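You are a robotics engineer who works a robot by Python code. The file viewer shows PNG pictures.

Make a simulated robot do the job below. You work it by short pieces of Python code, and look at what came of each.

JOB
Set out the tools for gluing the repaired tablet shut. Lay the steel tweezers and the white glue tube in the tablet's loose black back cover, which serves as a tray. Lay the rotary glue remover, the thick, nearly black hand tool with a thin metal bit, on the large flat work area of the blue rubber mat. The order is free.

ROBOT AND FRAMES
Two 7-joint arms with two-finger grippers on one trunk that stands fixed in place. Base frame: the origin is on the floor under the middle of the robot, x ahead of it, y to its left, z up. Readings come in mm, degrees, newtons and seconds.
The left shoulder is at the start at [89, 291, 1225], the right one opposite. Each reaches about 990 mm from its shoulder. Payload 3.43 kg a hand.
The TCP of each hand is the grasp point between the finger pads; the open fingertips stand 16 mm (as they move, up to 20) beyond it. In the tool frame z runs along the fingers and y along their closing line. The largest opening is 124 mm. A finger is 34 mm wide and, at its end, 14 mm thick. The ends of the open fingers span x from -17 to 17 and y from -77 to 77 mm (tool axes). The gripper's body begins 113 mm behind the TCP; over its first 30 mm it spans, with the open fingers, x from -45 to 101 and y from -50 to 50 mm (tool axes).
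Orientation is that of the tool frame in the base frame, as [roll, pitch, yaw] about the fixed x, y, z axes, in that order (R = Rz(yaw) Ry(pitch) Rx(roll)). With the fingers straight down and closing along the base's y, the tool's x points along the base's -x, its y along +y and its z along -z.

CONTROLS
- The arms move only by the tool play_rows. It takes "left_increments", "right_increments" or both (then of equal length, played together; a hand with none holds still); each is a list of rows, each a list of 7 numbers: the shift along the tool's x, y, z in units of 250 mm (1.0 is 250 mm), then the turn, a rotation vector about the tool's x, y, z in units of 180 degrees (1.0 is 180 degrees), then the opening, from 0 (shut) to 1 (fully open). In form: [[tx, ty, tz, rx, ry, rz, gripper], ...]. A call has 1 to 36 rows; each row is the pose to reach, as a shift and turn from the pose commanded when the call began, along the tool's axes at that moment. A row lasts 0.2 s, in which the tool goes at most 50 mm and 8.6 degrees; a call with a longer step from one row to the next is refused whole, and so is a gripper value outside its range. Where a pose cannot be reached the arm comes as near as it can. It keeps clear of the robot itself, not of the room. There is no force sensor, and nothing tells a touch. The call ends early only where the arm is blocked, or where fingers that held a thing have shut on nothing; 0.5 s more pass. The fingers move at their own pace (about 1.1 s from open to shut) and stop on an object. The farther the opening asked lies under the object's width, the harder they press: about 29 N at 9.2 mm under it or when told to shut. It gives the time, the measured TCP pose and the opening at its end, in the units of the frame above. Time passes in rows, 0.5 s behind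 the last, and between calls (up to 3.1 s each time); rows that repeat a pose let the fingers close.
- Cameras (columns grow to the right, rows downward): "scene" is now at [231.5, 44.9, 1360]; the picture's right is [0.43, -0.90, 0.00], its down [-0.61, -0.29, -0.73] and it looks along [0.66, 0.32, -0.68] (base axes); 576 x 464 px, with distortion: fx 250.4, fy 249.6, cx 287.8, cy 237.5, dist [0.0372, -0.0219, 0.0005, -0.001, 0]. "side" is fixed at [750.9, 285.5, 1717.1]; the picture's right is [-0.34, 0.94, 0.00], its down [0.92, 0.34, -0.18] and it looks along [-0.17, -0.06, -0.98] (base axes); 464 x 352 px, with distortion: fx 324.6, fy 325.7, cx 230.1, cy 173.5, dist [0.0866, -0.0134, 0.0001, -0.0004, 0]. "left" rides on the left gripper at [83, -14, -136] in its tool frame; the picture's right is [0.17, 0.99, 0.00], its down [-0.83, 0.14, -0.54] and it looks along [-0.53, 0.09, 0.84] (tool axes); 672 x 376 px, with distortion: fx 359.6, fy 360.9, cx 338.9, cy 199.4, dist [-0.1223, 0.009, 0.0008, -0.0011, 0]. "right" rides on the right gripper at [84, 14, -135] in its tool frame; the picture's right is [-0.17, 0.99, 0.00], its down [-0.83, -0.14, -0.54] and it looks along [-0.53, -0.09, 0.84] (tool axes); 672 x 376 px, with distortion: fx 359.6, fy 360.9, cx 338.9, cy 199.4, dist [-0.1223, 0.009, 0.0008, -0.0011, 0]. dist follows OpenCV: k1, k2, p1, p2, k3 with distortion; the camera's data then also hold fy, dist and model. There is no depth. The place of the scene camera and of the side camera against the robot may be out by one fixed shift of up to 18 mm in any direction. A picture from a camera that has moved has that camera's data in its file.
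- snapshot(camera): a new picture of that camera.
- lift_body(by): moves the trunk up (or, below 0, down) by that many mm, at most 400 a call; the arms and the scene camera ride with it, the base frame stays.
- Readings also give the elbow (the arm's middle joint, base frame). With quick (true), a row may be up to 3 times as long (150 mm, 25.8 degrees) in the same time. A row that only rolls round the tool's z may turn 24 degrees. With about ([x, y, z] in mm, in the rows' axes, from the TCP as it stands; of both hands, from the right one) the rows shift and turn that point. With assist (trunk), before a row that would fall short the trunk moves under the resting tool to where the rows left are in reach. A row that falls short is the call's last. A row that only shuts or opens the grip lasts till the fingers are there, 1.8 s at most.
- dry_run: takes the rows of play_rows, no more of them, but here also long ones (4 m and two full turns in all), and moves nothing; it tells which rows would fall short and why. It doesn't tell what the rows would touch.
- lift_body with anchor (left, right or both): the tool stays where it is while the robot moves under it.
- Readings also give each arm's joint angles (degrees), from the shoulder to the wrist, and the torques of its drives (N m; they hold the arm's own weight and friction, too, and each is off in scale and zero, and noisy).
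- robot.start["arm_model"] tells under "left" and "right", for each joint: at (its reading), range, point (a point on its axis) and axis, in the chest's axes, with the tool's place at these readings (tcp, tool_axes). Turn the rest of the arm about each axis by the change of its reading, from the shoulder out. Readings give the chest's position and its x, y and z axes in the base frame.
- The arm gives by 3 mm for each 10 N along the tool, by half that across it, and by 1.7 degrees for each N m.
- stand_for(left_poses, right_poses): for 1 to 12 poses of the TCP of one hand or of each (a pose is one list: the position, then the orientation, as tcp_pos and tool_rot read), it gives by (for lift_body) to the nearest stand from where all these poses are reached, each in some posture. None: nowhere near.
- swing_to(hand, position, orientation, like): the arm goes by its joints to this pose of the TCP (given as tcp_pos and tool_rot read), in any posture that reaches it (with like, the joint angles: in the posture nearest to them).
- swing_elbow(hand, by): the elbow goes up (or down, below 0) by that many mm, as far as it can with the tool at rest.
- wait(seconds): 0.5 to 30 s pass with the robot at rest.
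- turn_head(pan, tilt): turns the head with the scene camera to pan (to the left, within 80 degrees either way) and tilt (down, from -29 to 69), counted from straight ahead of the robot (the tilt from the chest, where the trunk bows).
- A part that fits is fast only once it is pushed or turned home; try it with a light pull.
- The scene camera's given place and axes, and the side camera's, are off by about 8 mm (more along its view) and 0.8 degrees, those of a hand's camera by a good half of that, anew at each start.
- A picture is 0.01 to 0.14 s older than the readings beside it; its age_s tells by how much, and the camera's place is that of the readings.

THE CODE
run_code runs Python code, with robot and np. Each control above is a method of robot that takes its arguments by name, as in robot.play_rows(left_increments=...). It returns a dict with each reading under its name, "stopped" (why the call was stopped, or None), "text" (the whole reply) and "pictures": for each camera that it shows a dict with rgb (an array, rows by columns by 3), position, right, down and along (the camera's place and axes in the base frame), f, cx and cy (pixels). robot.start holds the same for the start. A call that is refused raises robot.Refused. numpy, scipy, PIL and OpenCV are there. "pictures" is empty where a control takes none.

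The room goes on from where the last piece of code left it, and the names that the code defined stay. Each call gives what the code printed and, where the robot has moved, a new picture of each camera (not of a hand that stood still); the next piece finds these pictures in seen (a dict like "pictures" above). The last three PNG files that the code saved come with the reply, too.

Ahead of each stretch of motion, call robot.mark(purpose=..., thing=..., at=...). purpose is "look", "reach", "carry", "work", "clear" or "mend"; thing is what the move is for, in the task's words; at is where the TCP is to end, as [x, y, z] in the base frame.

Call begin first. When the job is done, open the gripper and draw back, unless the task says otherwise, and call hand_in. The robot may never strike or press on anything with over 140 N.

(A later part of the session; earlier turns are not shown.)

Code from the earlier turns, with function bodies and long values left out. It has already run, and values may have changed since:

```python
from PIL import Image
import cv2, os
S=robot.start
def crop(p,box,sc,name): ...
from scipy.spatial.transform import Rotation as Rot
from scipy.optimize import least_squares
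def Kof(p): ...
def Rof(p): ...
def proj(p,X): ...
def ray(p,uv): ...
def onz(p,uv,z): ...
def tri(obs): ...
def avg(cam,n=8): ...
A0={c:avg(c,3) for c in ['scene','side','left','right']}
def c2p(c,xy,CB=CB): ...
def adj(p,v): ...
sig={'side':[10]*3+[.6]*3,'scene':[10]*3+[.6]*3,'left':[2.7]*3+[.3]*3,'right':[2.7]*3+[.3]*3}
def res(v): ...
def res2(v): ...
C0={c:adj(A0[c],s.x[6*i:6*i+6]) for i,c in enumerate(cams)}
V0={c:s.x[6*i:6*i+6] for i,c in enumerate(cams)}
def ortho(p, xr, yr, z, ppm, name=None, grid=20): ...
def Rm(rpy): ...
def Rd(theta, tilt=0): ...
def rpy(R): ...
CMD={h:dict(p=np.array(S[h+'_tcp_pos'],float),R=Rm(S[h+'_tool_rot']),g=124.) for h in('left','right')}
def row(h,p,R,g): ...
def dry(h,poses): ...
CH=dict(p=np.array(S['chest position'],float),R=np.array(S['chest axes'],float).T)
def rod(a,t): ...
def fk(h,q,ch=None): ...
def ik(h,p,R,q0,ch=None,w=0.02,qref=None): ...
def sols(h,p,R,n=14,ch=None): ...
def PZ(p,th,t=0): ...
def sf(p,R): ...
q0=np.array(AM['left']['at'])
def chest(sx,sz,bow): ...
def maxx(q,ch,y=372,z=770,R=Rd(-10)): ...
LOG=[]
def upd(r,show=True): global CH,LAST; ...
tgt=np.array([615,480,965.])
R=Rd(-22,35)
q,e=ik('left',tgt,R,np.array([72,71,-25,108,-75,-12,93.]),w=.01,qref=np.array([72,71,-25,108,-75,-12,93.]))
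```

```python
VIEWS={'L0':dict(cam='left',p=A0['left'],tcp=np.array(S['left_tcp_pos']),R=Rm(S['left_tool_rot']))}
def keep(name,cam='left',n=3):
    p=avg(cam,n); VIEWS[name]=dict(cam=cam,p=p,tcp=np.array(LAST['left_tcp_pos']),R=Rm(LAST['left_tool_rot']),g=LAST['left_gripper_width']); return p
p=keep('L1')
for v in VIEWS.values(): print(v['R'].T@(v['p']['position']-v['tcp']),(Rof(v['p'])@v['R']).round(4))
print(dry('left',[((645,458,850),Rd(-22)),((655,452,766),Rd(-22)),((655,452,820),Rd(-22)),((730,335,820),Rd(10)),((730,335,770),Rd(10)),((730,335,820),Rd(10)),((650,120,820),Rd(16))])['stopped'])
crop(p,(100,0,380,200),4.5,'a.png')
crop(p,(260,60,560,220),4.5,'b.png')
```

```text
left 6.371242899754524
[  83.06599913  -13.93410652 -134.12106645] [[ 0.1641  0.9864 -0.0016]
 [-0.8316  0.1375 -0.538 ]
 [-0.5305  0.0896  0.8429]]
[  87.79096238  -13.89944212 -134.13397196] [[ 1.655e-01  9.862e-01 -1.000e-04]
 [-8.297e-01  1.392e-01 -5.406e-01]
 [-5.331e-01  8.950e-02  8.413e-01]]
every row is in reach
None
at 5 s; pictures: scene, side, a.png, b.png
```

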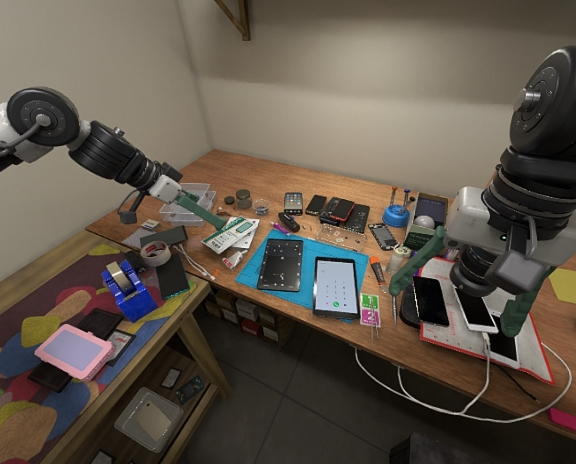

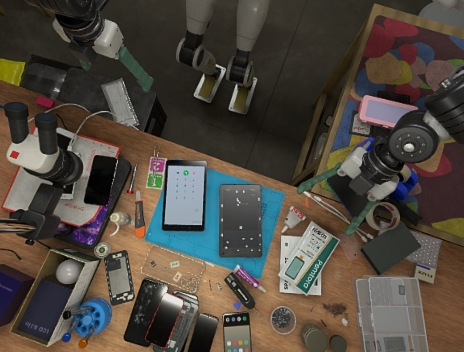

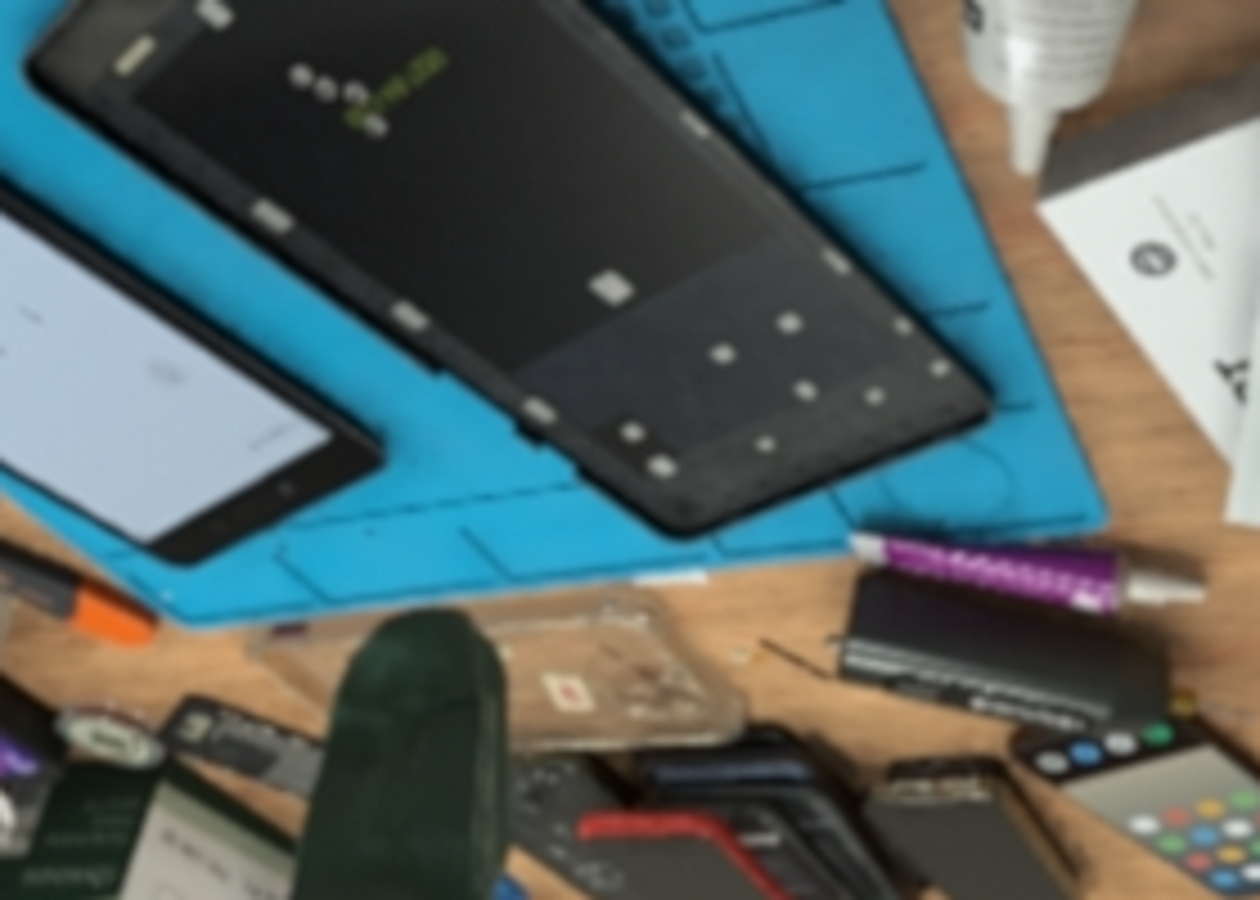

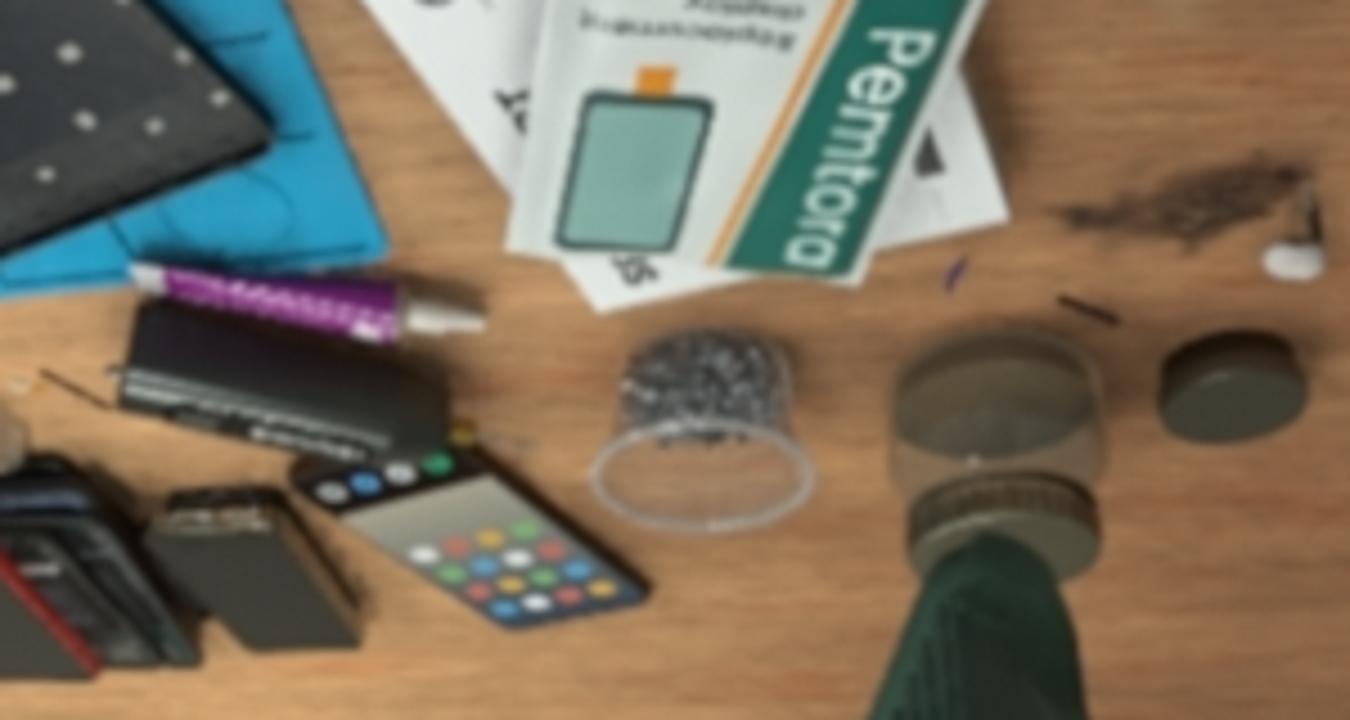

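```python
r=robot.snapshot(camera='left'); print(r['text']); print(r.keys())
print(r['pictures']['left']['position'],VIEWS['L1']['p']['position'],seen['left']['position'] if 'left' in seen else None)
p=avg('left',3)
```

```text
taken
dict_keys(['stopped', 'text', 'taken', 'pictures'])
[ 472.3  522.1 1025.8] [ 472.3  522.1 1025.8] [ 472.3  522.1 1025.8]
left 2.4619260443698443
at 5 s; pictures: none, as the robot has not moved
```

```python
from scipy.spatial.transform import Slerp
from scipy.ndimage import gaussian_filter1d
def path(h,wps,vmax=40,wmax=7.8,blend=12,ease=0.3):
    c=CMD[h]; P=[c['p']]+[np.array(w[0],float) for w in wps]; RR=[c['R']]+[w[1] for w in wps]; G=[c['g']]+[w[2] for w in wps]
    T=[0]
    for i in range(len(wps)):
        T.append(T[-1]+max(np.linalg.norm(P[i+1]-P[i])/vmax,np.degrees(Rot.from_matrix(RR[i].T@RR[i+1]).magnitude())/wmax,1e-3))
    T=np.array(T); sl=Slerp(T,Rot.from_matrix(RR)); tt=np.linspace(0,T[-1],801)
    PP=np.stack([np.interp(tt,T,np.array(P)[:,k]) for k in range(3)],1)
    if len(wps)>1 and blend:
        ext=np.r_[2*PP[0]-PP[:0:-1],PP,2*PP[-1]-PP[-2::-1]]
        PP=gaussian_filter1d(ext,blend/vmax/(tt[1]),axis=0)[800:1601]
    n=max(2,int(np.ceil(T[-1]/(1-ease))))
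    u=np.linspace(0,1,1001); v=np.minimum(1,np.minimum(u,1-u)/ease); s_=np.cumsum(v); s_=s_/s_[-1]
    out=[]
    for k in range(1,n+1):
        t=min(np.interp(k/n,u,s_)*T[-1],T[-1])
        out.append((np.array([np.interp(t,tt,PP[:,j]) for j in range(3)]),sl(t).as_matrix(),float(np.interp(t,T,G))))
    out[-1]=(P[-1],RR[-1],G[-1])
    return out
def rowsof(paths):
    n=max(len(v) for v in paths.values())
    return {h+'_increments':[row(h,*w) for w in v+[v[-1]]*(n-len(v))] for h,v in paths.items()}
def play(check=True,**paths):
    kw=rowsof(paths)
    if check:
        t=robot.dry_run(**kw)['text']
        if 'every row is in reach' not in t: print('NOT MOVED:',t); return None
    r=robot.play_rows(**kw); upd(r)
    if r['stopped'] is None:
        for h,v in paths.items(): CMD[h].update(p=v[-1][0],R=v[-1][1],g=v[-1][2])
    else: print('STOPPED',r['stopped'])
    return r
pl=path('left',[((652,453,835),Rd(-22),60)])
print(len(pl))
r=play(left=pl)
```

```text
7
t: 7.0
left_tcp_pos: [650.5, 452.4, 834.6]
left_tool_rot: [180.0, 0.1, 158.2]
left_gripper_width: 59.5
left_joint angles: [115.9, 43.7, -91.0, 66.9, -83.4, -2.1, 91.2]
left_joint torques: [26.13, 2.18, 9.48, 1.43, -0.02, -0.31, 0.46]
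left_elbow: [388.5, 535.6, 1193.9]
right_tcp_pos: [509.3, -57.1, 1050.0]
right_tool_rot: [-179.9, 0.0, 179.9]
right_gripper_width: 123.8
right_joint angles: [162.5, 7.0, -117.0, 104.8, -58.9, 33.5, -172.5]
right_joint torques: [22.34, 4.85, 7.23, -5.05, 0.07, -0.06, 0.03]
right_elbow: [394.8, -309.1, 1463.1]
left joints allow a turn about the tool's z of: [280.0, -80.0]
trunk travel left (down, up): [-380.0, 211.0]
chest position: [72.2, -1.3, 1234.6]
chest axes: [[0.8485, -0.0001, -0.5292], [0.0001, 1.0, -0.0001], [0.5292, 0.0, 0.8485]]
head pan, tilt: [25.6, 42.9]
at 7 s; pictures: scene, left, side
```

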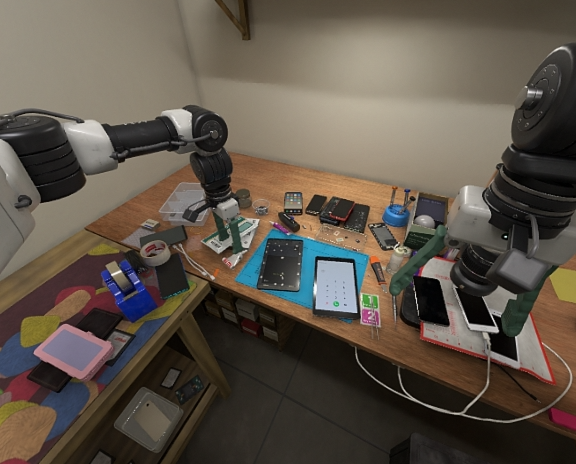

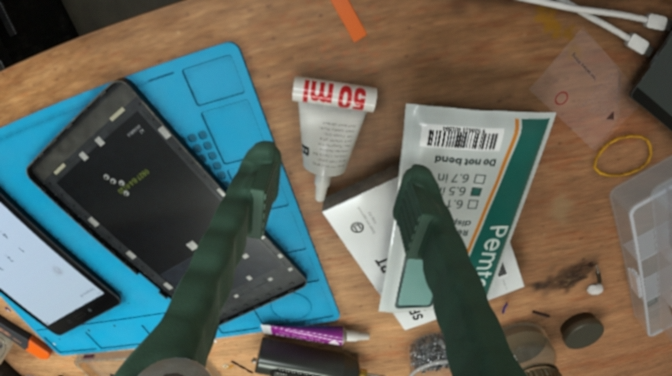

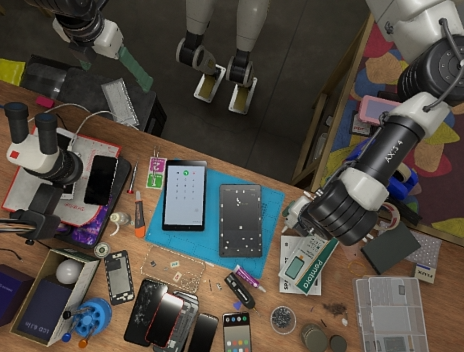

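```python
p=keep('L2')
for v in VIEWS.values(): print(v['R'].T@(v['p']['position']-v['tcp']),(Rof(v['p'])@v['R']).round(4)[2])
for c in ('side','scene','right'): VIEWS[c]=dict(cam=c,p=A0[c])
RTC=np.array([[0.1650,0.9863,0],[-0.8300,0.1388,-0.5402],[-0.5328,0.0891,0.8415]]); u_,_,vt_=np.linalg.svd(RTC); RTC=u_@vt_
TTC=np.array([83.3,-14,-135.6])
def handcam(v,he,d=np.zeros(6)):
    R=Rot.from_rotvec(np.radians(d[3:])).as_matrix()@v['R']; t=v['tcp']+d[:3]
    q=dict(v['p']); Rc=RTC@Rot.from_rotvec(np.radians(he[3:6])).as_matrix().T@R.T
    q['right'],q['down'],q['along']=Rc; q['position']=t+R@(TTC+he[:3]); return q
HE=np.zeros(6)
CAM={n:(handcam(v,HE) if v['cam']=='left' else C0[v['cam']]) for n,v in VIEWS.items()}
def patch(p,X,half,ppm):
    im=ortho(p,(X[0]-half,X[0]+half+1/ppm+1e-6),(X[1]-half,X[1]+half+1/ppm+1e-6),X[2],ppm,grid=0); return im
def patch(p,X,n,st):
    o=-(np.arange(2*n+1)-n)*st; A,B=np.meshgrid(X[0]+o,X[1]+o,indexing='ij')
    Pts=np.stack([A.ravel(),B.ravel(),np.full(A.size,X[2])],1)
    c=(np.array(X)-p['position'])@Rof(p).T
    if c[2]<=0 or np.hypot(c[0],c[1])/c[2]>1.45: return None
    uv=proj(p,Pts).astype(np.float32); H,W=p['rgb'].shape[:2]
    if uv.min()<1 or uv[:,0].max()>W-2 or uv[:,1].max()>H-2: return None
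    return cv2.remap(p['rgb'].astype(np.float32),uv[:,0].reshape(A.shape),uv[:,1].reshape(A.shape),cv2.INTER_CUBIC)
def match(pa,pb,X,half=9,search=9,st=.5):
    n=int(half/st); m=int(search/st)
    a=patch(pa,X,n,st); b=patch(pb,X,n+m,st)
    if a is None or b is None: return None
    ra=np.linalg.norm(X-pa['position'])/pa['f']; rb=np.linalg.norm(X-pb['position'])/pb['f']
    sg=np.sqrt(abs(ra**2-rb**2))*.7/st
    if sg>.3:
        if ra<rb: a=cv2.GaussianBlur(a,(0,0),sg)
        else: b=cv2.GaussianBlur(b,(0,0),sg)
    c=cv2.matchTemplate(b,a,cv2.TM_CCOEFF_NORMED); i,j=np.unravel_index(c.argmax(),c.shape)
    if min(i,j)==0 or max(i,j)==2*m: return None
    g=np.array([c[i+1,j]-c[i-1,j],c[i,j+1]-c[i,j-1]])/2
    hxy=(c[i+1,j+1]+c[i-1,j-1]-c[i+1,j-1]-c[i-1,j+1])/4
    Hh=np.array([[c[i+1,j]+c[i-1,j]-2*c[i,j],hxy],[hxy,c[i,j+1]+c[i,j-1]-2*c[i,j]]])
    if np.linalg.eigvalsh(Hh).max()>-1e-3: return None
    d=np.clip(-np.linalg.solve(Hh,g),-1,1)
    off=-(np.array([i,j])+d-m)*st
    return proj(pb,X+np.r_[off,0])[0],float(c[i,j]),off
LM={'csq':(728.9,316.3,747.6),'tabL':(633.7,270,747.5),'tabR':(626.6,289.2,747.5),'d1':(757.1,334,747.6),'d2':(748.9,356.1,747.6),'d3':(688.6,242.8,747.6),'d4':(632.5,339.9,747.3),
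'd5':(774,350,747.6),'d6':(793,330,747.6),'d7':(782,294,747.6),'d8':(798,295,747.6),'d9':(779,368,747.6),'d10':(659,283,747.6),'d11':(728,257,747.6),
'call':(633.7,106.2,752.8),'redx':(625.8,129.2,753.3),'phg':(956.2,407.6,752.3),'t_or1':(603,480,744.5),'t_or2':(580,474,744.5),'t_pick':(933.7,376.1,744.5),'chip':(910.1,113.9,746),'t_stick':(908,288,744.5),'t_sNR':(622.1,-15.1,744.8),'t_sFR':(716,7.9,744.8),
'mNL':(590,405,745.6),'mFL':(845,414,745.6),'mdot':(838,72,745.6),'scr1':(762,205,753),'scr2':(596,152,753),'scr3':(795,101,753),'scr4':(630,47,753)}
for n,uv,z in [('t_ring',(561,98),744.5),('t_tri',(611,116),744.5),('boxe',(357,227),760),('t_pur',(505,308),744.5),('t_blk',(540,313),744.5),('t_yel',(549,23),744.5),('t_dirt',(580,272),744.5),('chk',(477,191),765)]:
    LM[n]=tuple(onz(CAM['L2'],uv,z))
LM={k:np.array(v,float) for k,v in LM.items()}
def gather(search=9,thr=.8,verbose=True):
    OBS={}
    for n,X in LM.items():
        cand=[k for k in CAM if patch(CAM[k],X,18,.5) is not None]
        best=None
        for ref in cand:
            o={ref:proj(CAM[ref],X)[0]}; sc=0; offs={}
            for k in cand:
                if k==ref: continue
                m=match(CAM[ref],CAM[k],X,search=search)
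                if m and m[1]>thr: o[k]=m[0]; sc+=m[1]; offs[k]=m[2].round(1).tolist()
            if best is None or sc>best[0]: best=(sc,o,ref,offs)
        if best and len(best[1])>1:
            OBS[n]=best[1]
            if verbose: print(n,best[2],best[3])
    return OBS
OBS=gather()
crop(p,(220,50,480,280),5,'a.png')
```

```text
left 5.728446271761374
[  83.06599913  -13.93410652 -134.12106645] [-0.5305  0.0896  0.8429]
[  87.79096238  -13.89944212 -134.13397196] [-0.5331  0.0895  0.8413]
[  84.66481188  -12.30951236 -134.94797344] [-0.5314  0.0915  0.8421]
csq L1 {'L2': [-8.5, 3.9], 'side': [-4.9, 7.0], 'scene': [-5.9, 8.0], 'right': [-5.1, 8.1]}
tabL L0 {'L2': [-1.5, -3.9], 'side': [1.7, -0.7], 'scene': [0.6, 0.0], 'right': [1.0, 0.1]}
tabR L0 {'L2': [-1.5, -3.8], 'side': [1.5, -0.1], 'scene': [1.3, 0.6], 'right': [0.9, 0.4]}
d1 L1 {'L0': [-7.9, 7.0], 'side': [-5.3, 7.9], 'scene': [-5.0, 8.2], 'right': [-5.2, 8.0]}
d2 right {'L0': [-2.4, -0.8], 'L1': [5.6, -7.7], 'L2': [-3.4, -3.6], 'side': [0.3, -0.0], 'scene': [-0.3, 0.2]}
d3 L1 {'L0': [-6.0, 8.7], 'L2': [-7.5, 4.9], 'side': [-5.2, 6.9], 'scene': [-5.4, 7.9], 'right': [-4.6, 8.5]}
d4 L0 {'L2': [-1.3, -3.7], 'side': [1.5, -0.2], 'scene': [1.2, 0.8], 'right': [1.1, 0.6]}
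d5 right {'L0': [-2.9, -0.8], 'L1': [5.7, -8.0], 'L2': [-4.1, -4.1], 'side': [-0.2, -0.6], 'scene': [0.5, 0.4]}
d6 right {'L0': [-3.2, -0.4], 'L1': [5.8, -8.2], 'L2': [-4.2, -3.7], 'side': [-0.2, 0.1], 'scene': [-0.7, 0.6]}
d7 side {'L1': [5.8, -8.2], 'scene': [-0.6, -0.1], 'right': [0.4, 0.5]}
d8 scene {'L1': [6.1, -8.6], 'side': [0.4, -0.4], 'right': [0.4, 0.1]}
d9 right {'L0': [-3.4, -0.5], 'L1': [5.6, -7.3], 'L2': [-4.4, -3.7], 'side': [-0.1, -0.2], 'scene': [0.4, 0.8]}
d10 L1 {'L0': [-5.7, 8.3], 'L2': [-7.0, 4.6], 'side': [-7.9, 2.1], 'right': [-4.4, 8.1]}
d11 L1 {'L2': [-8.4, 5.0], 'side': [-5.3, 7.3], 'scene': [-5.6, 8.0], 'right': [-5.0, 8.7]}
call L0 {'side': [0.7, -2.5], 'scene': [0.2, -2.2], 'right': [1.1, -1.4]}
redx right {'L0': [-1.0, 1.6], 'side': [0.3, -0.4], 'scene': [-0.9, 0.1]}
phg right {'L0': [-4.6, -0.4], 'L1': [7.7, -6.7], 'side': [0.4, 0.4], 'scene': [0.7, 0.9]}
t_or1 L2 {'L0': [1.2, 3.4], 'side': [3.8, 5.6], 'scene': [2.7, 7.5]}
t_or2 scene {'L0': [-2.0, -5.1], 'side': [-1.9, -3.7]}
t_pick side {'right': [-0.6, -2.8]}
chip L0 {'side': [5.0, -3.4], 'scene': [3.2, -2.8], 'right': [4.7, -3.0]}
t_stick L2 {'L0': [0.8, 2.7], 'side': [6.2, 2.5], 'scene': [2.2, 0.1], 'right': [5.1, 1.7]}
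t_sNR side {'scene': [-1.1, -0.4], 'right': [0.2, 0.1]}
t_sFR scene {'side': [0.8, 0.1], 'right': [1.5, 0.4]}
mNL L0 {'L2': [-1.0, -3.2], 'side': [2.1, 0.6], 'scene': [1.3, 2.6]}
mFL right {'L0': [-4.3, -1.0], 'L1': [5.6, -7.0], 'L2': [-6.1, -3.8], 'side': [0.9, 0.6], 'scene': [2.2, 2.1]}
mdot right {'L0': [-3.9, 3.3], 'L1': [4.3, -7.7], 'L2': [-4.9, -0.5], 'side': [-0.3, 0.4], 'scene': [-0.9, 1.0]}
scr1 side {'L0': [-2.1, 1.9], 'L1': [5.5, -8.2], 'L2': [-3.3, -2.0], 'scene': [0.9, 0.8], 'right': [0.8, 1.1]}
scr2 L0 {'side': [2.3, -2.6], 'scene': [0.4, -1.4], 'right': [0.9, -1.3]}
scr3 right {'L0': [-3.7, 1.6], 'L2': [-4.8, -2.9], 'side': [-1.8, -0.6], 'scene': [-1.7, -0.3]}
scr4 side {'scene': [-0.6, 0.1], 'right': [0.1, -0.2]}
t_ring L0 {'L2': [-1.8, -3.6], 'scene': [0.4, 3.7]}
t_tri scene {'L2': [-4.3, -7.9], 'side': [1.6, -0.3]}
boxe scene {'L0': [-3.2, -2.3], 'L1': [5.7, -8.3], 'L2': [-4.2, -5.6], 'side': [-0.6, -0.9]}
t_pur L0 {'L2': [-4.2, -2.4], 'side': [4.8, 2.3]}
t_blk side {'L0': [-6.2, -3.7], 'L1': [5.6, -5.5], 'L2': [-8.3, -7.4], 'scene': [-1.2, 0.3]}
t_yel L0 {'scene': [0.7, -0.2]}
t_dirt side {'L0': [-4.8, -3.3], 'L1': [5.5, -3.9], 'L2': [-7.2, -6.9]}
chk L0 {'L2': [-0.5, -2.7], 'side': [-3.8, 2.2]}
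at 7 s; pictures: a.png
```

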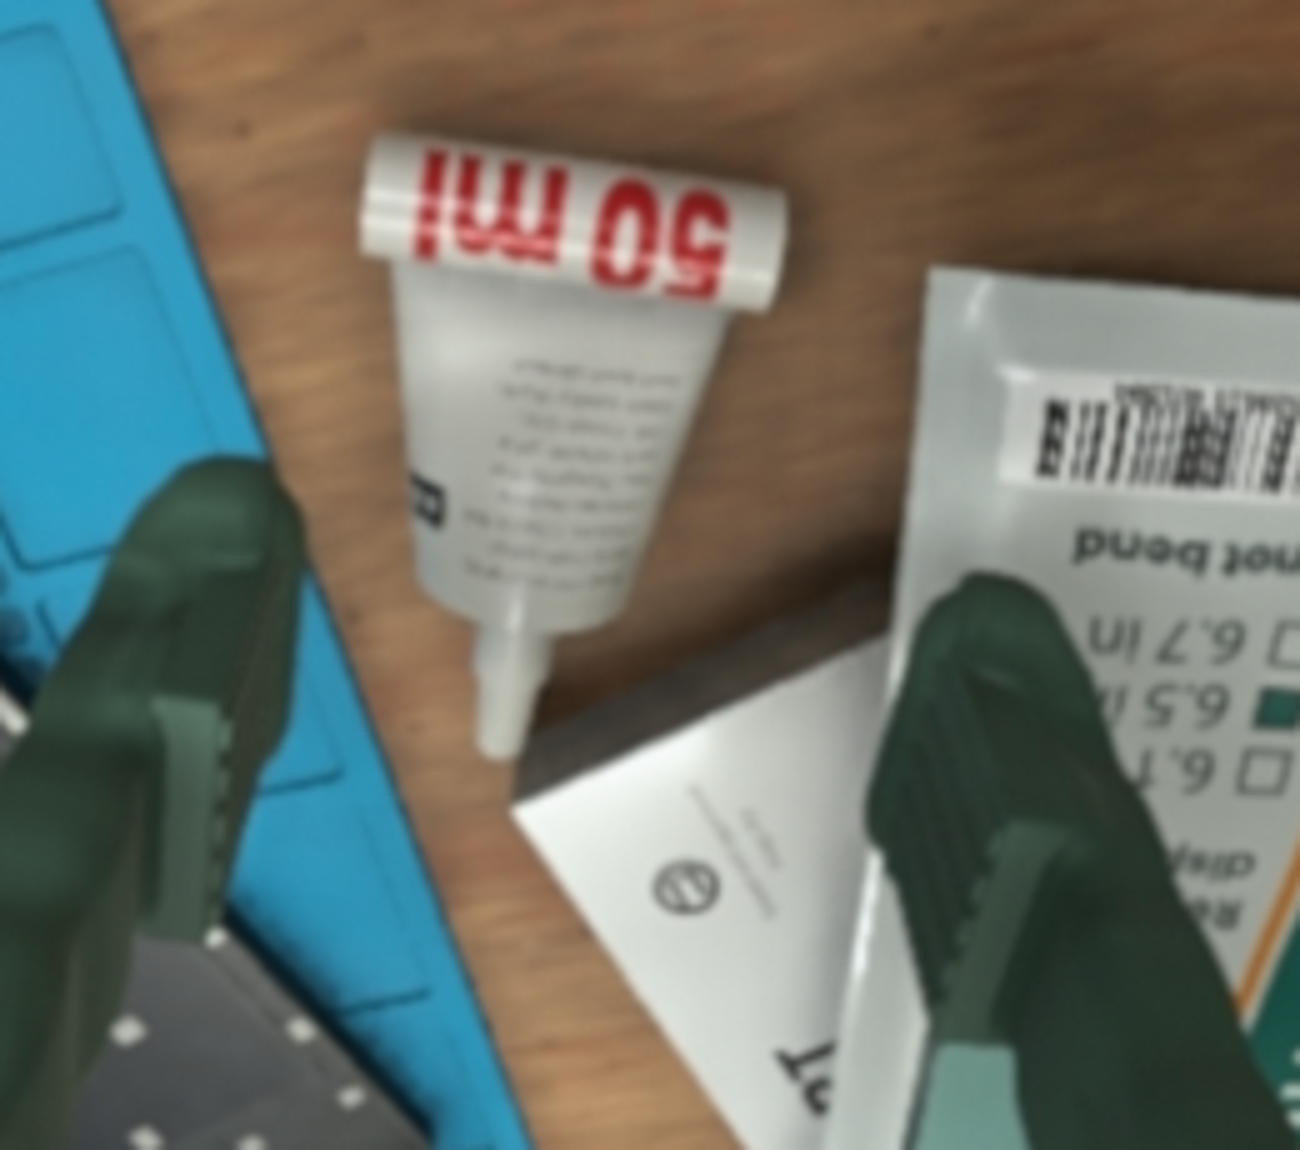

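```python
from scipy.sparse import lil_matrix
def givencam(v,he,d):
    Rc=Rof(v['p']); R=Rc.T@RTC; w=dict(v); w['R']=R; w['tcp']=v['p']['position']-R@TTC
    return handcam(w,he,d)
def BA(OBS,mode='tcp',sp=.7,sr=.12,verbose=True):
    ns=list(OBS); vs=list(VIEWS); nv=len(vs)
    def cams_(x):
        C={}
        for i,k in enumerate(vs):
            d=x[6+6*i:12+6*i]; v=VIEWS[k]
            C[k]=((handcam if mode=='tcp' else givencam)(v,x[:6],d)) if v['cam']=='left' else adj(v['p'],d)
        return C
    idx={k:[j for j,n in enumerate(ns) if k in OBS[n]] for k in vs}
    uv={k:np.array([OBS[ns[j]][k] for j in idx[k]]) for k in vs}
    tab=[j for j,n in enumerate(ns) if n.startswith('t_')]; cov_=[j for j,n in enumerate(ns) if n in('csq','tabL','tabR') or n[0]=='d']
    def f(x):
        C=cams_(x); X=x[6+6*nv:].reshape(-1,3); r=[]
        for k in vs:
            if idx[k]:
                e=(proj(C[k],X[idx[k]])-uv[k]).ravel()/.25; r.append(np.sign(e)*np.sqrt(4*np.log1p(e*e/4)))
        r.append(x[:6]/np.array([2.7]*3+[.3]*3))
        for i,k in enumerate(vs): r.append(x[6+6*i:12+6*i]/np.array([sp]*3+[sr]*3 if VIEWS[k]['cam']=='left' else sig[VIEWS[k]['cam']]))
        r.append((X[tab,2]-X[tab,2].mean())/.6); r.append((X[cov_,2]-X[cov_,2].mean())/.4)
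        return np.concatenate(r)
    x0=np.r_[HE,np.concatenate([np.zeros(6) if VIEWS[k]['cam']=='left' else V0[VIEWS[k]['cam']] for k in vs]),np.array([LM[n] for n in ns]).ravel()]
    s_=least_squares(f,x0,x_scale='jac',max_nfev=60); sd=np.sqrt(np.diag(np.linalg.pinv(s_.jac.T@s_.jac)))
    X=s_.x[6+6*nv:].reshape(-1,3)
    if verbose:
        print(mode,'cost',round(2*s_.cost,1),'n',len(s_.fun)-len(x0),'HE',s_.x[:6].round(2),sd[:6].round(2))
        for i,k in enumerate(vs): print('  ',k,s_.x[6+6*i:12+6*i].round(2),len(idx[k]))
        print('  table',X[tab,2].mean().round(2),'cover',X[cov_,2].mean().round(2),'sd',sd[6+6*nv:].reshape(-1,3)[0].round(1),'csq',X[0].round(1))
    return s_.x[:6],cams_(s_.x),dict(zip(ns,X))
b1=BA(OBS,'tcp'); b2=BA(OBS,'given'); b3=BA(OBS,'tcp',2,.3)
```

```text
tcp cost 147.4 n 253 HE [ 5.64 -0.59 -7.54 -0.11  0.04 -0.13] [1.16 1.78 1.32 0.1  0.12 0.15]
   L0 [-0.17 -0.81  0.43 -0.    0.01 -0.  ] 30
   L1 [-0.12  0.11 -0.55 -0.09  0.04 -0.01] 18
   L2 [ 0.48  0.58  0.45  0.09 -0.05 -0.03] 25
   side [ 0.86  8.2  -4.89  0.11  0.08  0.12] 37
   scene [ 9.82 10.75 -8.38  0.78  0.51 -0.08] 34
   right [-3.58  0.46 -3.9   0.16  0.18  0.38] 28
  table 751.9 cover 755.88 sd [1.5 1.6 1.6] csq [715.1 323.9 755.9]
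given cost 146.6 n 253 HE [ 3.4   1.03 -5.69 -0.04 -0.07 -0.09] [1.16 1.78 1.32 0.1  0.12 0.15]
   L0 [-0.73 -0.41  0.94  0.01 -0.04  0.02] 30
   L1 [ 0.57  0.6  -0.24  0.01  0.04 -0.  ] 18
   L2 [ 0.25 -0.41 -0.19 -0.01 -0.01 -0.01] 25
   side [ 2.54  9.96 -6.75  0.09  0.06  0.06] 37
   scene [ 10.77  12.46 -10.68   0.78   0.52  -0.15] 34
   right [-2.39  1.66 -6.36  0.16  0.19  0.32] 28
  table 748.54 cover 752.49 sd [1.5 1.6 1.6] csq [717.2 325.5 752.5]
tcp cost 135.9 n 253 HE [ 2.11  0.09 -5.78 -0.09  0.   -0.  ] [1.86 2.27 1.88 0.17 0.17 0.19]
   L0 [-0.31 -1.96  2.35  0.06  0.01 -0.01] 30
   L1 [-0.29  0.94 -1.54 -0.13  0.07 -0.04] 18
   L2 [ 0.96  0.95  1.75  0.14 -0.04 -0.05] 25
   side [ 3.57  6.36 -2.63  0.13 -0.02 -0.04] 37
   scene [11.35  9.72 -7.99  0.79  0.47 -0.23] 34
   right [-1.75 -1.05 -3.87  0.14  0.13  0.21] 28
  table 750.7 cover 754.65 sd [2.4 2.1 2.8] csq [719.5 322.6 754.7]
at 7 s; pictures: none, as the robot has not moved
```

```python
def gam(p,g=.55): return (255*((p['rgb'] if isinstance(p,dict) else p)/255.)**g).astype(np.uint8)
def multi(items,name):
    ims=[Image.fromarray(a).crop(b).resize((int((b[2]-b[0])*sc),int((b[3]-b[1])*sc)),Image.BICUBIC) for a,b,sc in items]
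    W=Image.new('RGB',(sum(i.width for i in ims),max(i.height for i in ims))); x=0
    for i in ims: W.paste(i,(x,0)); x+=i.width
    W.save(name)
multi([(gam(VIEWS['L0']['p']),(150,120,230,280),8),(gam(VIEWS['L0']['p']),(440,120,520,280),8)],'a.png')
multi([(gam(VIEWS['L2']['p']),(210,120,290,280),8),(gam(VIEWS['L2']['p']),(380,120,460,280),8)],'b.png')
sc2=avg('scene',3); VIEWS['L2']['scene']=sc2; VIEWS['L2']['side']=avg('side',3)
crop(sc2,(175,170,275,280),10,'c.png')
```

```text
scene 0.5364298639967507
side 0.5378025315661009
at 7 s; pictures: a.png, b.png, c.png
```

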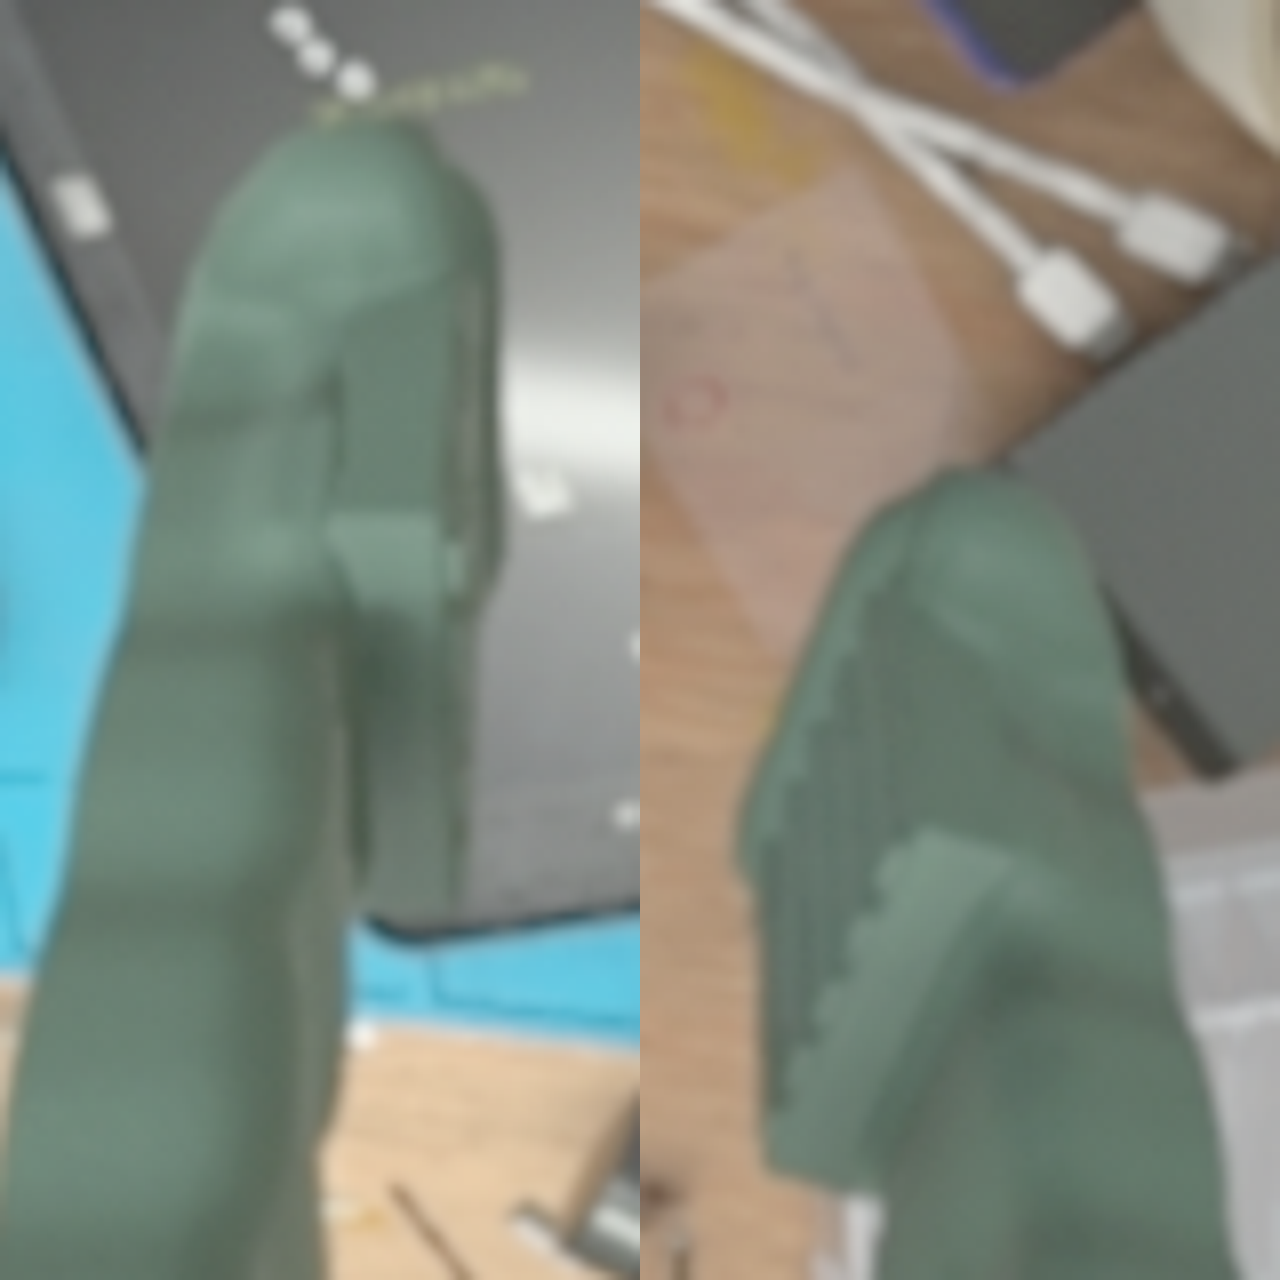

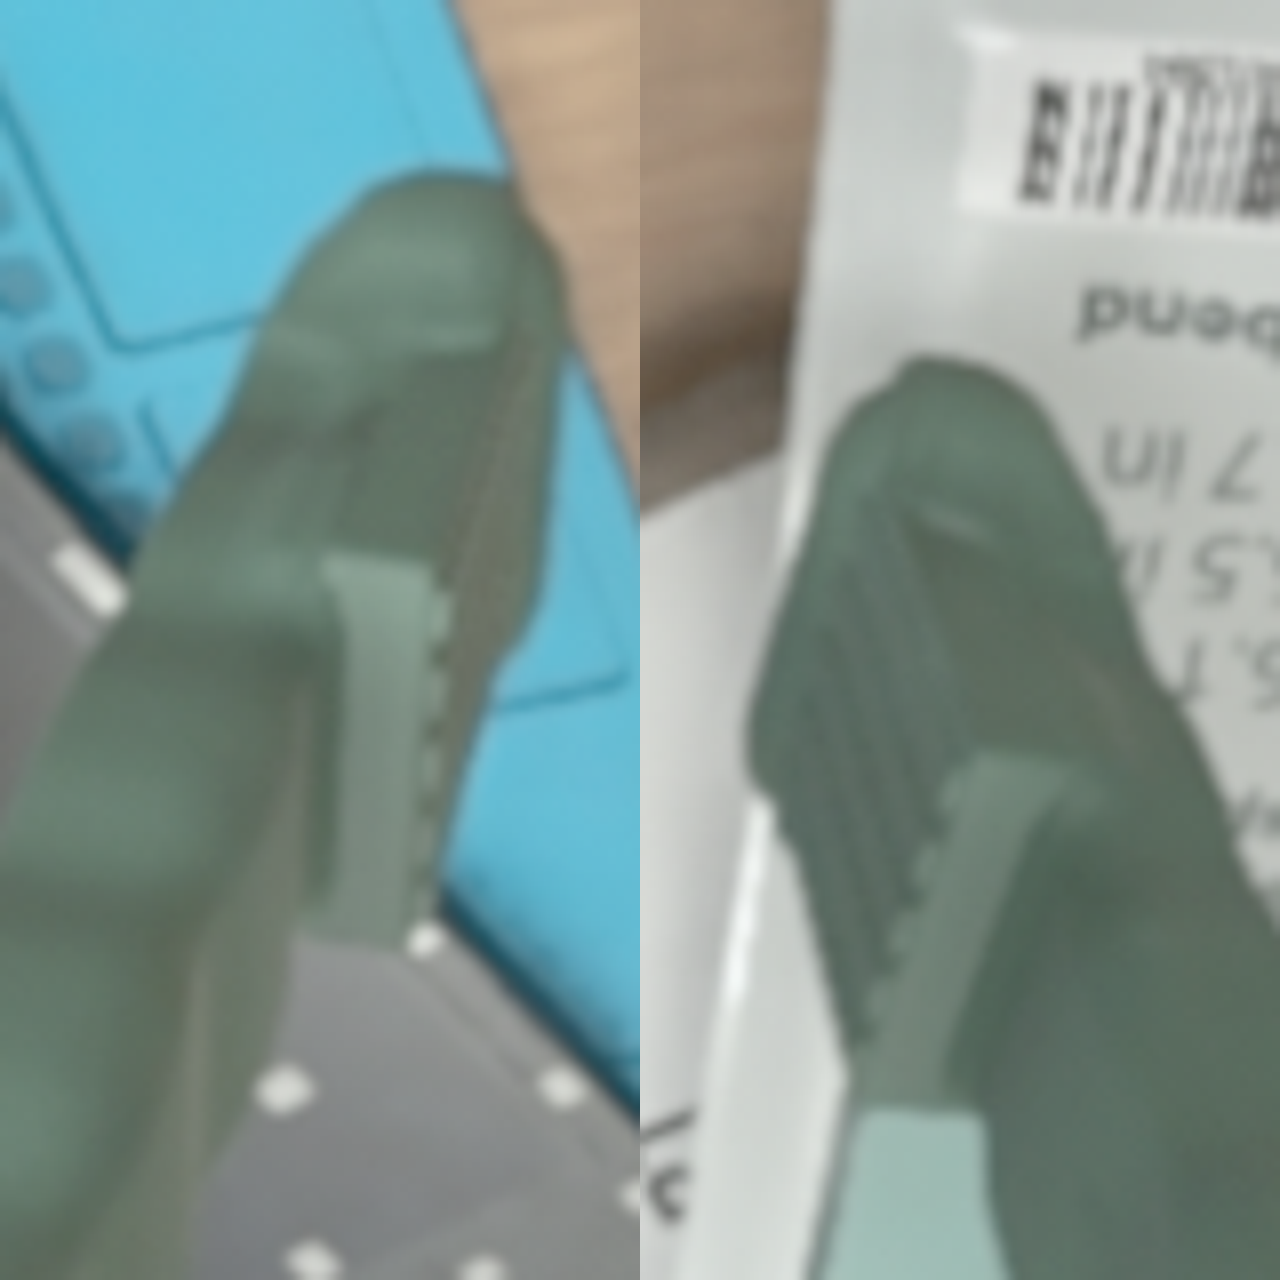

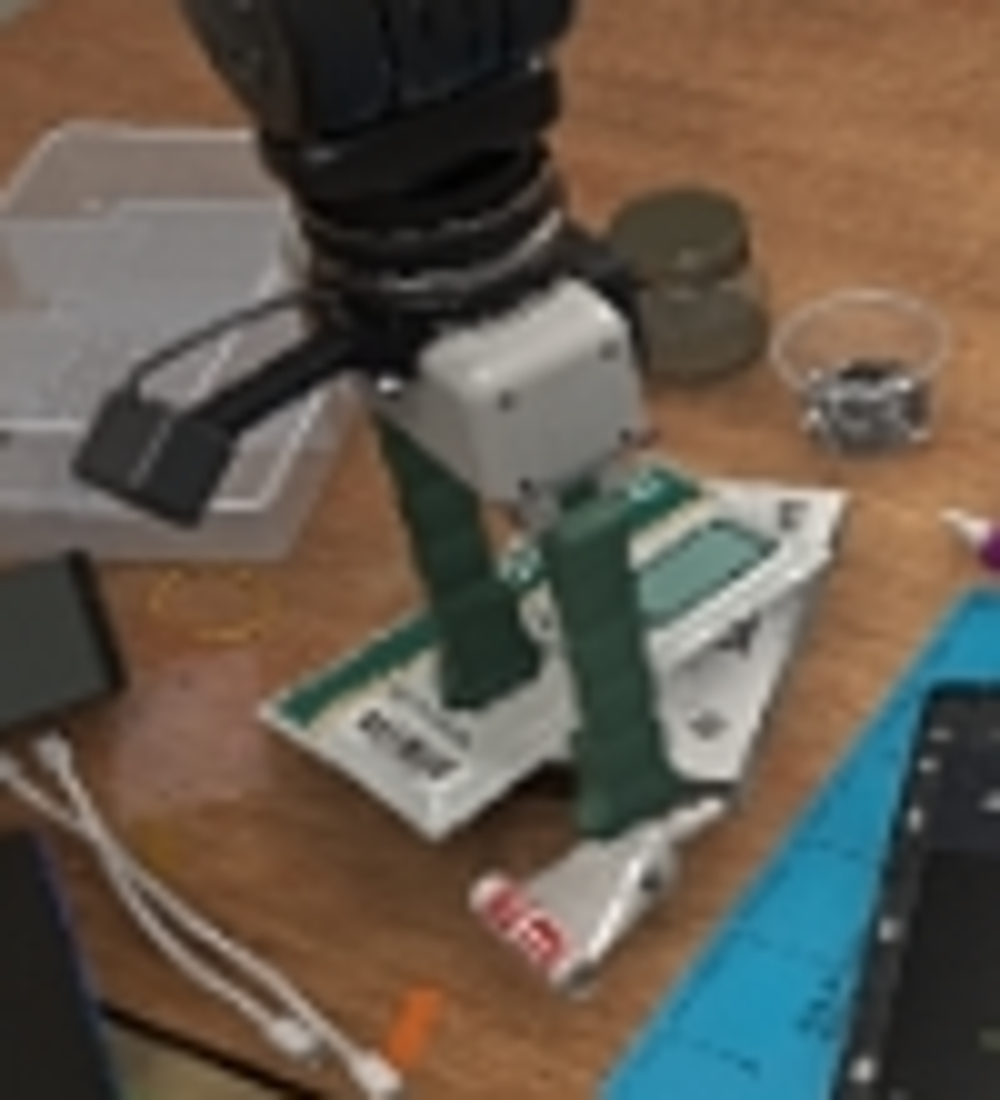

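```python
def toolcam(he):
    v=dict(p=VIEWS['L0']['p'],R=np.eye(3),tcp=np.zeros(3)); return handcam(v,he)
tc=toolcam(b1[0])
def sl(x0,y0,X,Y,sc=8):
    d=ray(tc,(x0+(X+.5)/sc-.5,y0+(Y+.5)/sc-.5)); return d[:2]/d[2]
F={'124':dict(near=(sl(150,120,437,512),sl(440,120,918-640,832)),far=(sl(150,120,448,910),sl(440,120,775-640,1170)),tip=(sl(150,120,385,120),sl(440,120,985-640,467)),lipnear=(sl(150,120,498,235),sl(440,120,860-640,530)),lipfar=(sl(150,120,503,550),sl(440,120,738-640,840))),
'59.5':dict(near=(sl(210,120,430,565),sl(380,120,972-640,755)),far=(sl(210,120,410,955),sl(380,120,850-640,1105)),tip=(sl(210,120,470,171),sl(380,120,945-640,357)),lipnear=(sl(210,120,564,295),sl(380,120,832-640,440)),lipfar=(sl(210,120,538,605),sl(380,120,748-640,735)))}
for g,d in F.items():
    for k,(a,b) in d.items(): print(g,k,a.round(4),b.round(4),'sep',round(b[1]-a[1],4),'mid',((a+b)/2).round(4))
print(tc['position'])
```

```text
124 near [-0.6444 -0.3344] [-0.6519  0.5971] sep 0.9315 mid [-0.6481  0.1313]
124 far [-0.8525 -0.337 ] [-0.8537  0.6034] sep 0.9403 mid [-0.8531  0.1332]
124 tip [-0.4739 -0.3501] [-0.4726  0.5569] sep 0.907 mid [-0.4732  0.1034]
124 lipnear [-0.5154 -0.3072] [-0.5099  0.5155] sep 0.8226 mid [-0.5126  0.1042]
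124 lipfar [-0.6582 -0.3074] [-0.6691  0.5178] sep 0.8252 mid [-0.6636  0.1052]
59.5 near [-0.6377 -0.14  ] [-0.6433  0.3961] sep 0.5361 mid [-0.6405  0.128 ]
59.5 far [-0.8432 -0.1381] [-0.8435  0.3976] sep 0.5357 mid [-0.8434  0.1298]
59.5 tip [-0.4616 -0.1352] [-0.4621  0.331 ] sep 0.4662 mid [-0.4619  0.0979]
59.5 lipnear [-0.5074 -0.0957] [-0.5056  0.2965] sep 0.3922 mid [-0.5065  0.1004]
59.5 lipfar [-0.6496 -0.0948] [-0.6491  0.2983] sep 0.3931 mid [-0.6493  0.1018]
[  88.94391143  -14.58500102 -143.13899825]
at 7 s; pictures: none, as the robot has not moved
```

```python
import inspect
HEP=np.array([4.7,-1.3,-4.2,0,0,0]); HES=np.array([.6,.4,.9,.3,.3,.3])
def BA(OBS,mode='tcp',sp=.9,sr=.15,verbose=True):
    ns=list(OBS); vs=list(VIEWS); nv=len(vs)
    def cams_(x):
        C={}
        for i,k in enumerate(vs):
            d=x[6+6*i:12+6*i]; v=VIEWS[k]
            C[k]=((handcam if mode=='tcp' else givencam)(v,x[:6],d)) if v['cam']=='left' else adj(v['p'],d)
        return C
    idx={k:[j for j,n in enumerate(ns) if k in OBS[n]] for k in vs}
    uv={k:np.array([OBS[ns[j]][k] for j in idx[k]]) for k in vs}
    tab=[j for j,n in enumerate(ns) if n.startswith('t_')]; cov_=[j for j,n in enumerate(ns) if n in('csq','tabL','tabR') or n[0]=='d']
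    def f(x):
        C=cams_(x); X=x[6+6*nv:].reshape(-1,3); r=[]
        for k in vs:
            if idx[k]:
                e=(proj(C[k],X[idx[k]])-uv[k]).ravel()/.22; r.append(np.sign(e)*np.sqrt(4*np.log1p(e*e/4)))
        r.append((x[:6]-HEP)/HES)
        for i,k in enumerate(vs): r.append(x[6+6*i:12+6*i]/np.array([sp]*3+[sr]*3 if VIEWS[k]['cam']=='left' else sig[VIEWS[k]['cam']]))
        r.append((X[tab,2]-X[tab,2].mean())/.6); r.append((X[cov_,2]-X[cov_,2].mean())/.4)
        return np.concatenate(r)
    x0=np.r_[HE,np.concatenate([DV.get(k,np.zeros(6)) for k in vs]),np.array([LM[n] for n in ns]).ravel()]
    s_=least_squares(f,x0,x_scale='jac',max_nfev=60); sd=np.sqrt(np.diag(np.linalg.pinv(s_.jac.T@s_.jac)))
    X=s_.x[6+6*nv:].reshape(-1,3)
    for i,k in enumerate(vs): DV[k]=s_.x[6+6*i:12+6*i]
    if verbose:
        print(mode,'cost',round(2*s_.cost,1),'n',len(s_.fun)-len(x0),'HE',s_.x[:6].round(2),sd[:6].round(2))
        for i,k in enumerate(vs): print('  ',k,s_.x[6+6*i:12+6*i].round(2),len(idx[k]))
        print('  table',X[tab,2].mean().round(2),'cover',X[cov_,2].mean().round(2),'sd',sd[6+6*nv:].reshape(-1,3)[0].round(1),'csq',X[0].round(1))
    return s_.x[:6],cams_(s_.x),dict(zip(ns,X))
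DV={c:V0[c] for c in ('side','scene','right')}
HE,CAM,L_=BA(OBS); LM.update(L_)
OBS=gather(search=3,verbose=False)
HE,CAM,L_=BA(OBS); LM.update(L_)
print({k:v.round(1).tolist() for k,v in LM.items()})
a=ortho(CAM['L2'],(600,720),(400,530),762,5,grid=10); b=ortho(CAM['L0'],(600,720),(400,530),762,5,grid=10); c=ortho(CAM['side'],(600,720),(400,530),762,5,grid=10); d=ortho(CAM['scene'],(600,720),(400,530),762,5,grid=10)
Image.fromarray(np.vstack([np.hstack([a,b]),np.hstack([c,d])])).save('a.png')
```

```text
tcp cost 164.7 n 253 HE [ 4.94 -1.31 -5.48 -0.11  0.02 -0.09] [0.56 0.4  0.79 0.11 0.12 0.15]
   L0 [-0.12 -1.08  0.77  0.01  0.01  0.  ] 30
   L1 [-0.52  0.43 -0.93 -0.1   0.07 -0.02] 18
   L2 [ 0.9   0.51  0.91  0.1  -0.05 -0.03] 25
   side [ 1.38  7.42 -6.79  0.09  0.07  0.07] 37
   scene [ 10.54  10.33 -10.11   0.77   0.51  -0.13] 34
   right [-3.14 -0.05 -5.5   0.15  0.17  0.33] 28
  table 750.54 cover 754.47 sd [1.2 1.  1.5] csq [715.8 322.9 754.5]
tcp cost 121.0 n 269 HE [ 4.96 -1.31 -5.46 -0.12  0.   -0.06] [0.56 0.4  0.79 0.11 0.12 0.15]
   L0 [-0.1  -0.9   0.89 -0.01  0.02 -0.01] 30
   L1 [-0.59  0.13 -1.11 -0.08  0.03  0.02] 25
   L2 [ 0.94  0.63  0.95  0.09 -0.04 -0.04] 25
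   side [ 3.42  6.34 -6.45  0.15  0.19  0.04] 37
   scene [ 10.39  10.7  -10.14   0.74   0.5   -0.14] 34
   right [-3.31  0.03 -5.38  0.14  0.16  0.32] 28
  table 750.92 cover 754.51 sd [1.2 1.  1.5] csq [716.2 323.2 754.5]
{'csq': [716.2, 323.2, 754.5], 'tabL': [627.9, 269.1, 754.4], 'tabR': [621.1, 288.3, 754.5], 'd1': [743.5, 340.2, 754.6], 'd2': [740.9, 354.7, 754.5], 'd3': [676.8, 250.8, 754.4], 'd4': [627.0, 338.8, 754.4], 'd5': [765.3, 348.4, 754.7], 'd6': [783.9, 328.9, 754.6], 'd7': [773.5, 293.3, 754.6], 'd8': [789.4, 294.1, 754.6], 'd9': [770.1, 366.6, 754.4], 'd10': [647.7, 290.3, 754.4], 'd11': [714.8, 265.5, 754.5], 'call': [628.1, 105.9, 759.8], 'redx': [619.5, 130.3, 759.9], 'phg': [945.2, 406.3, 759.1], 't_or1': [599.1, 482.1, 751.0], 't_or2': [571.3, 465.8, 751.4], 't_pick': [923.9, 371.9, 750.6], 'chip': [904.7, 113.3, 751.9], 't_stick': [902.9, 290.1, 750.8], 't_sNR': [616.5, -11.8, 751.0], 't_sFR': [709.7, 11.3, 751.3], 'mNL': [585.3, 403.7, 751.8], 'mFL': [834.6, 411.7, 752.2], 'mdot': [828.4, 75.0, 751.9], 'scr1': [754.4, 205.9, 759.6], 'scr2': [591.1, 151.0, 759.6], 'scr3': [784.8, 102.7, 760.0], 'scr4': [623.6, 50.2, 759.7], 't_ring': [657.2, 600.2, 750.8], 't_tri': [674.3, 637.2, 750.5], 'boxe': [717.3, 446.5, 767.7], 't_pur': [859.4, 570.8, 751.0], 't_blk': [874.0, 603.6, 750.8], 't_yel': [607.8, 589.6, 750.3], 't_dirt': [825.1, 637.2, 751.0], 'chk': [698.8, 531.7, 781.9]}
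at 7 s; pictures: a.png
```

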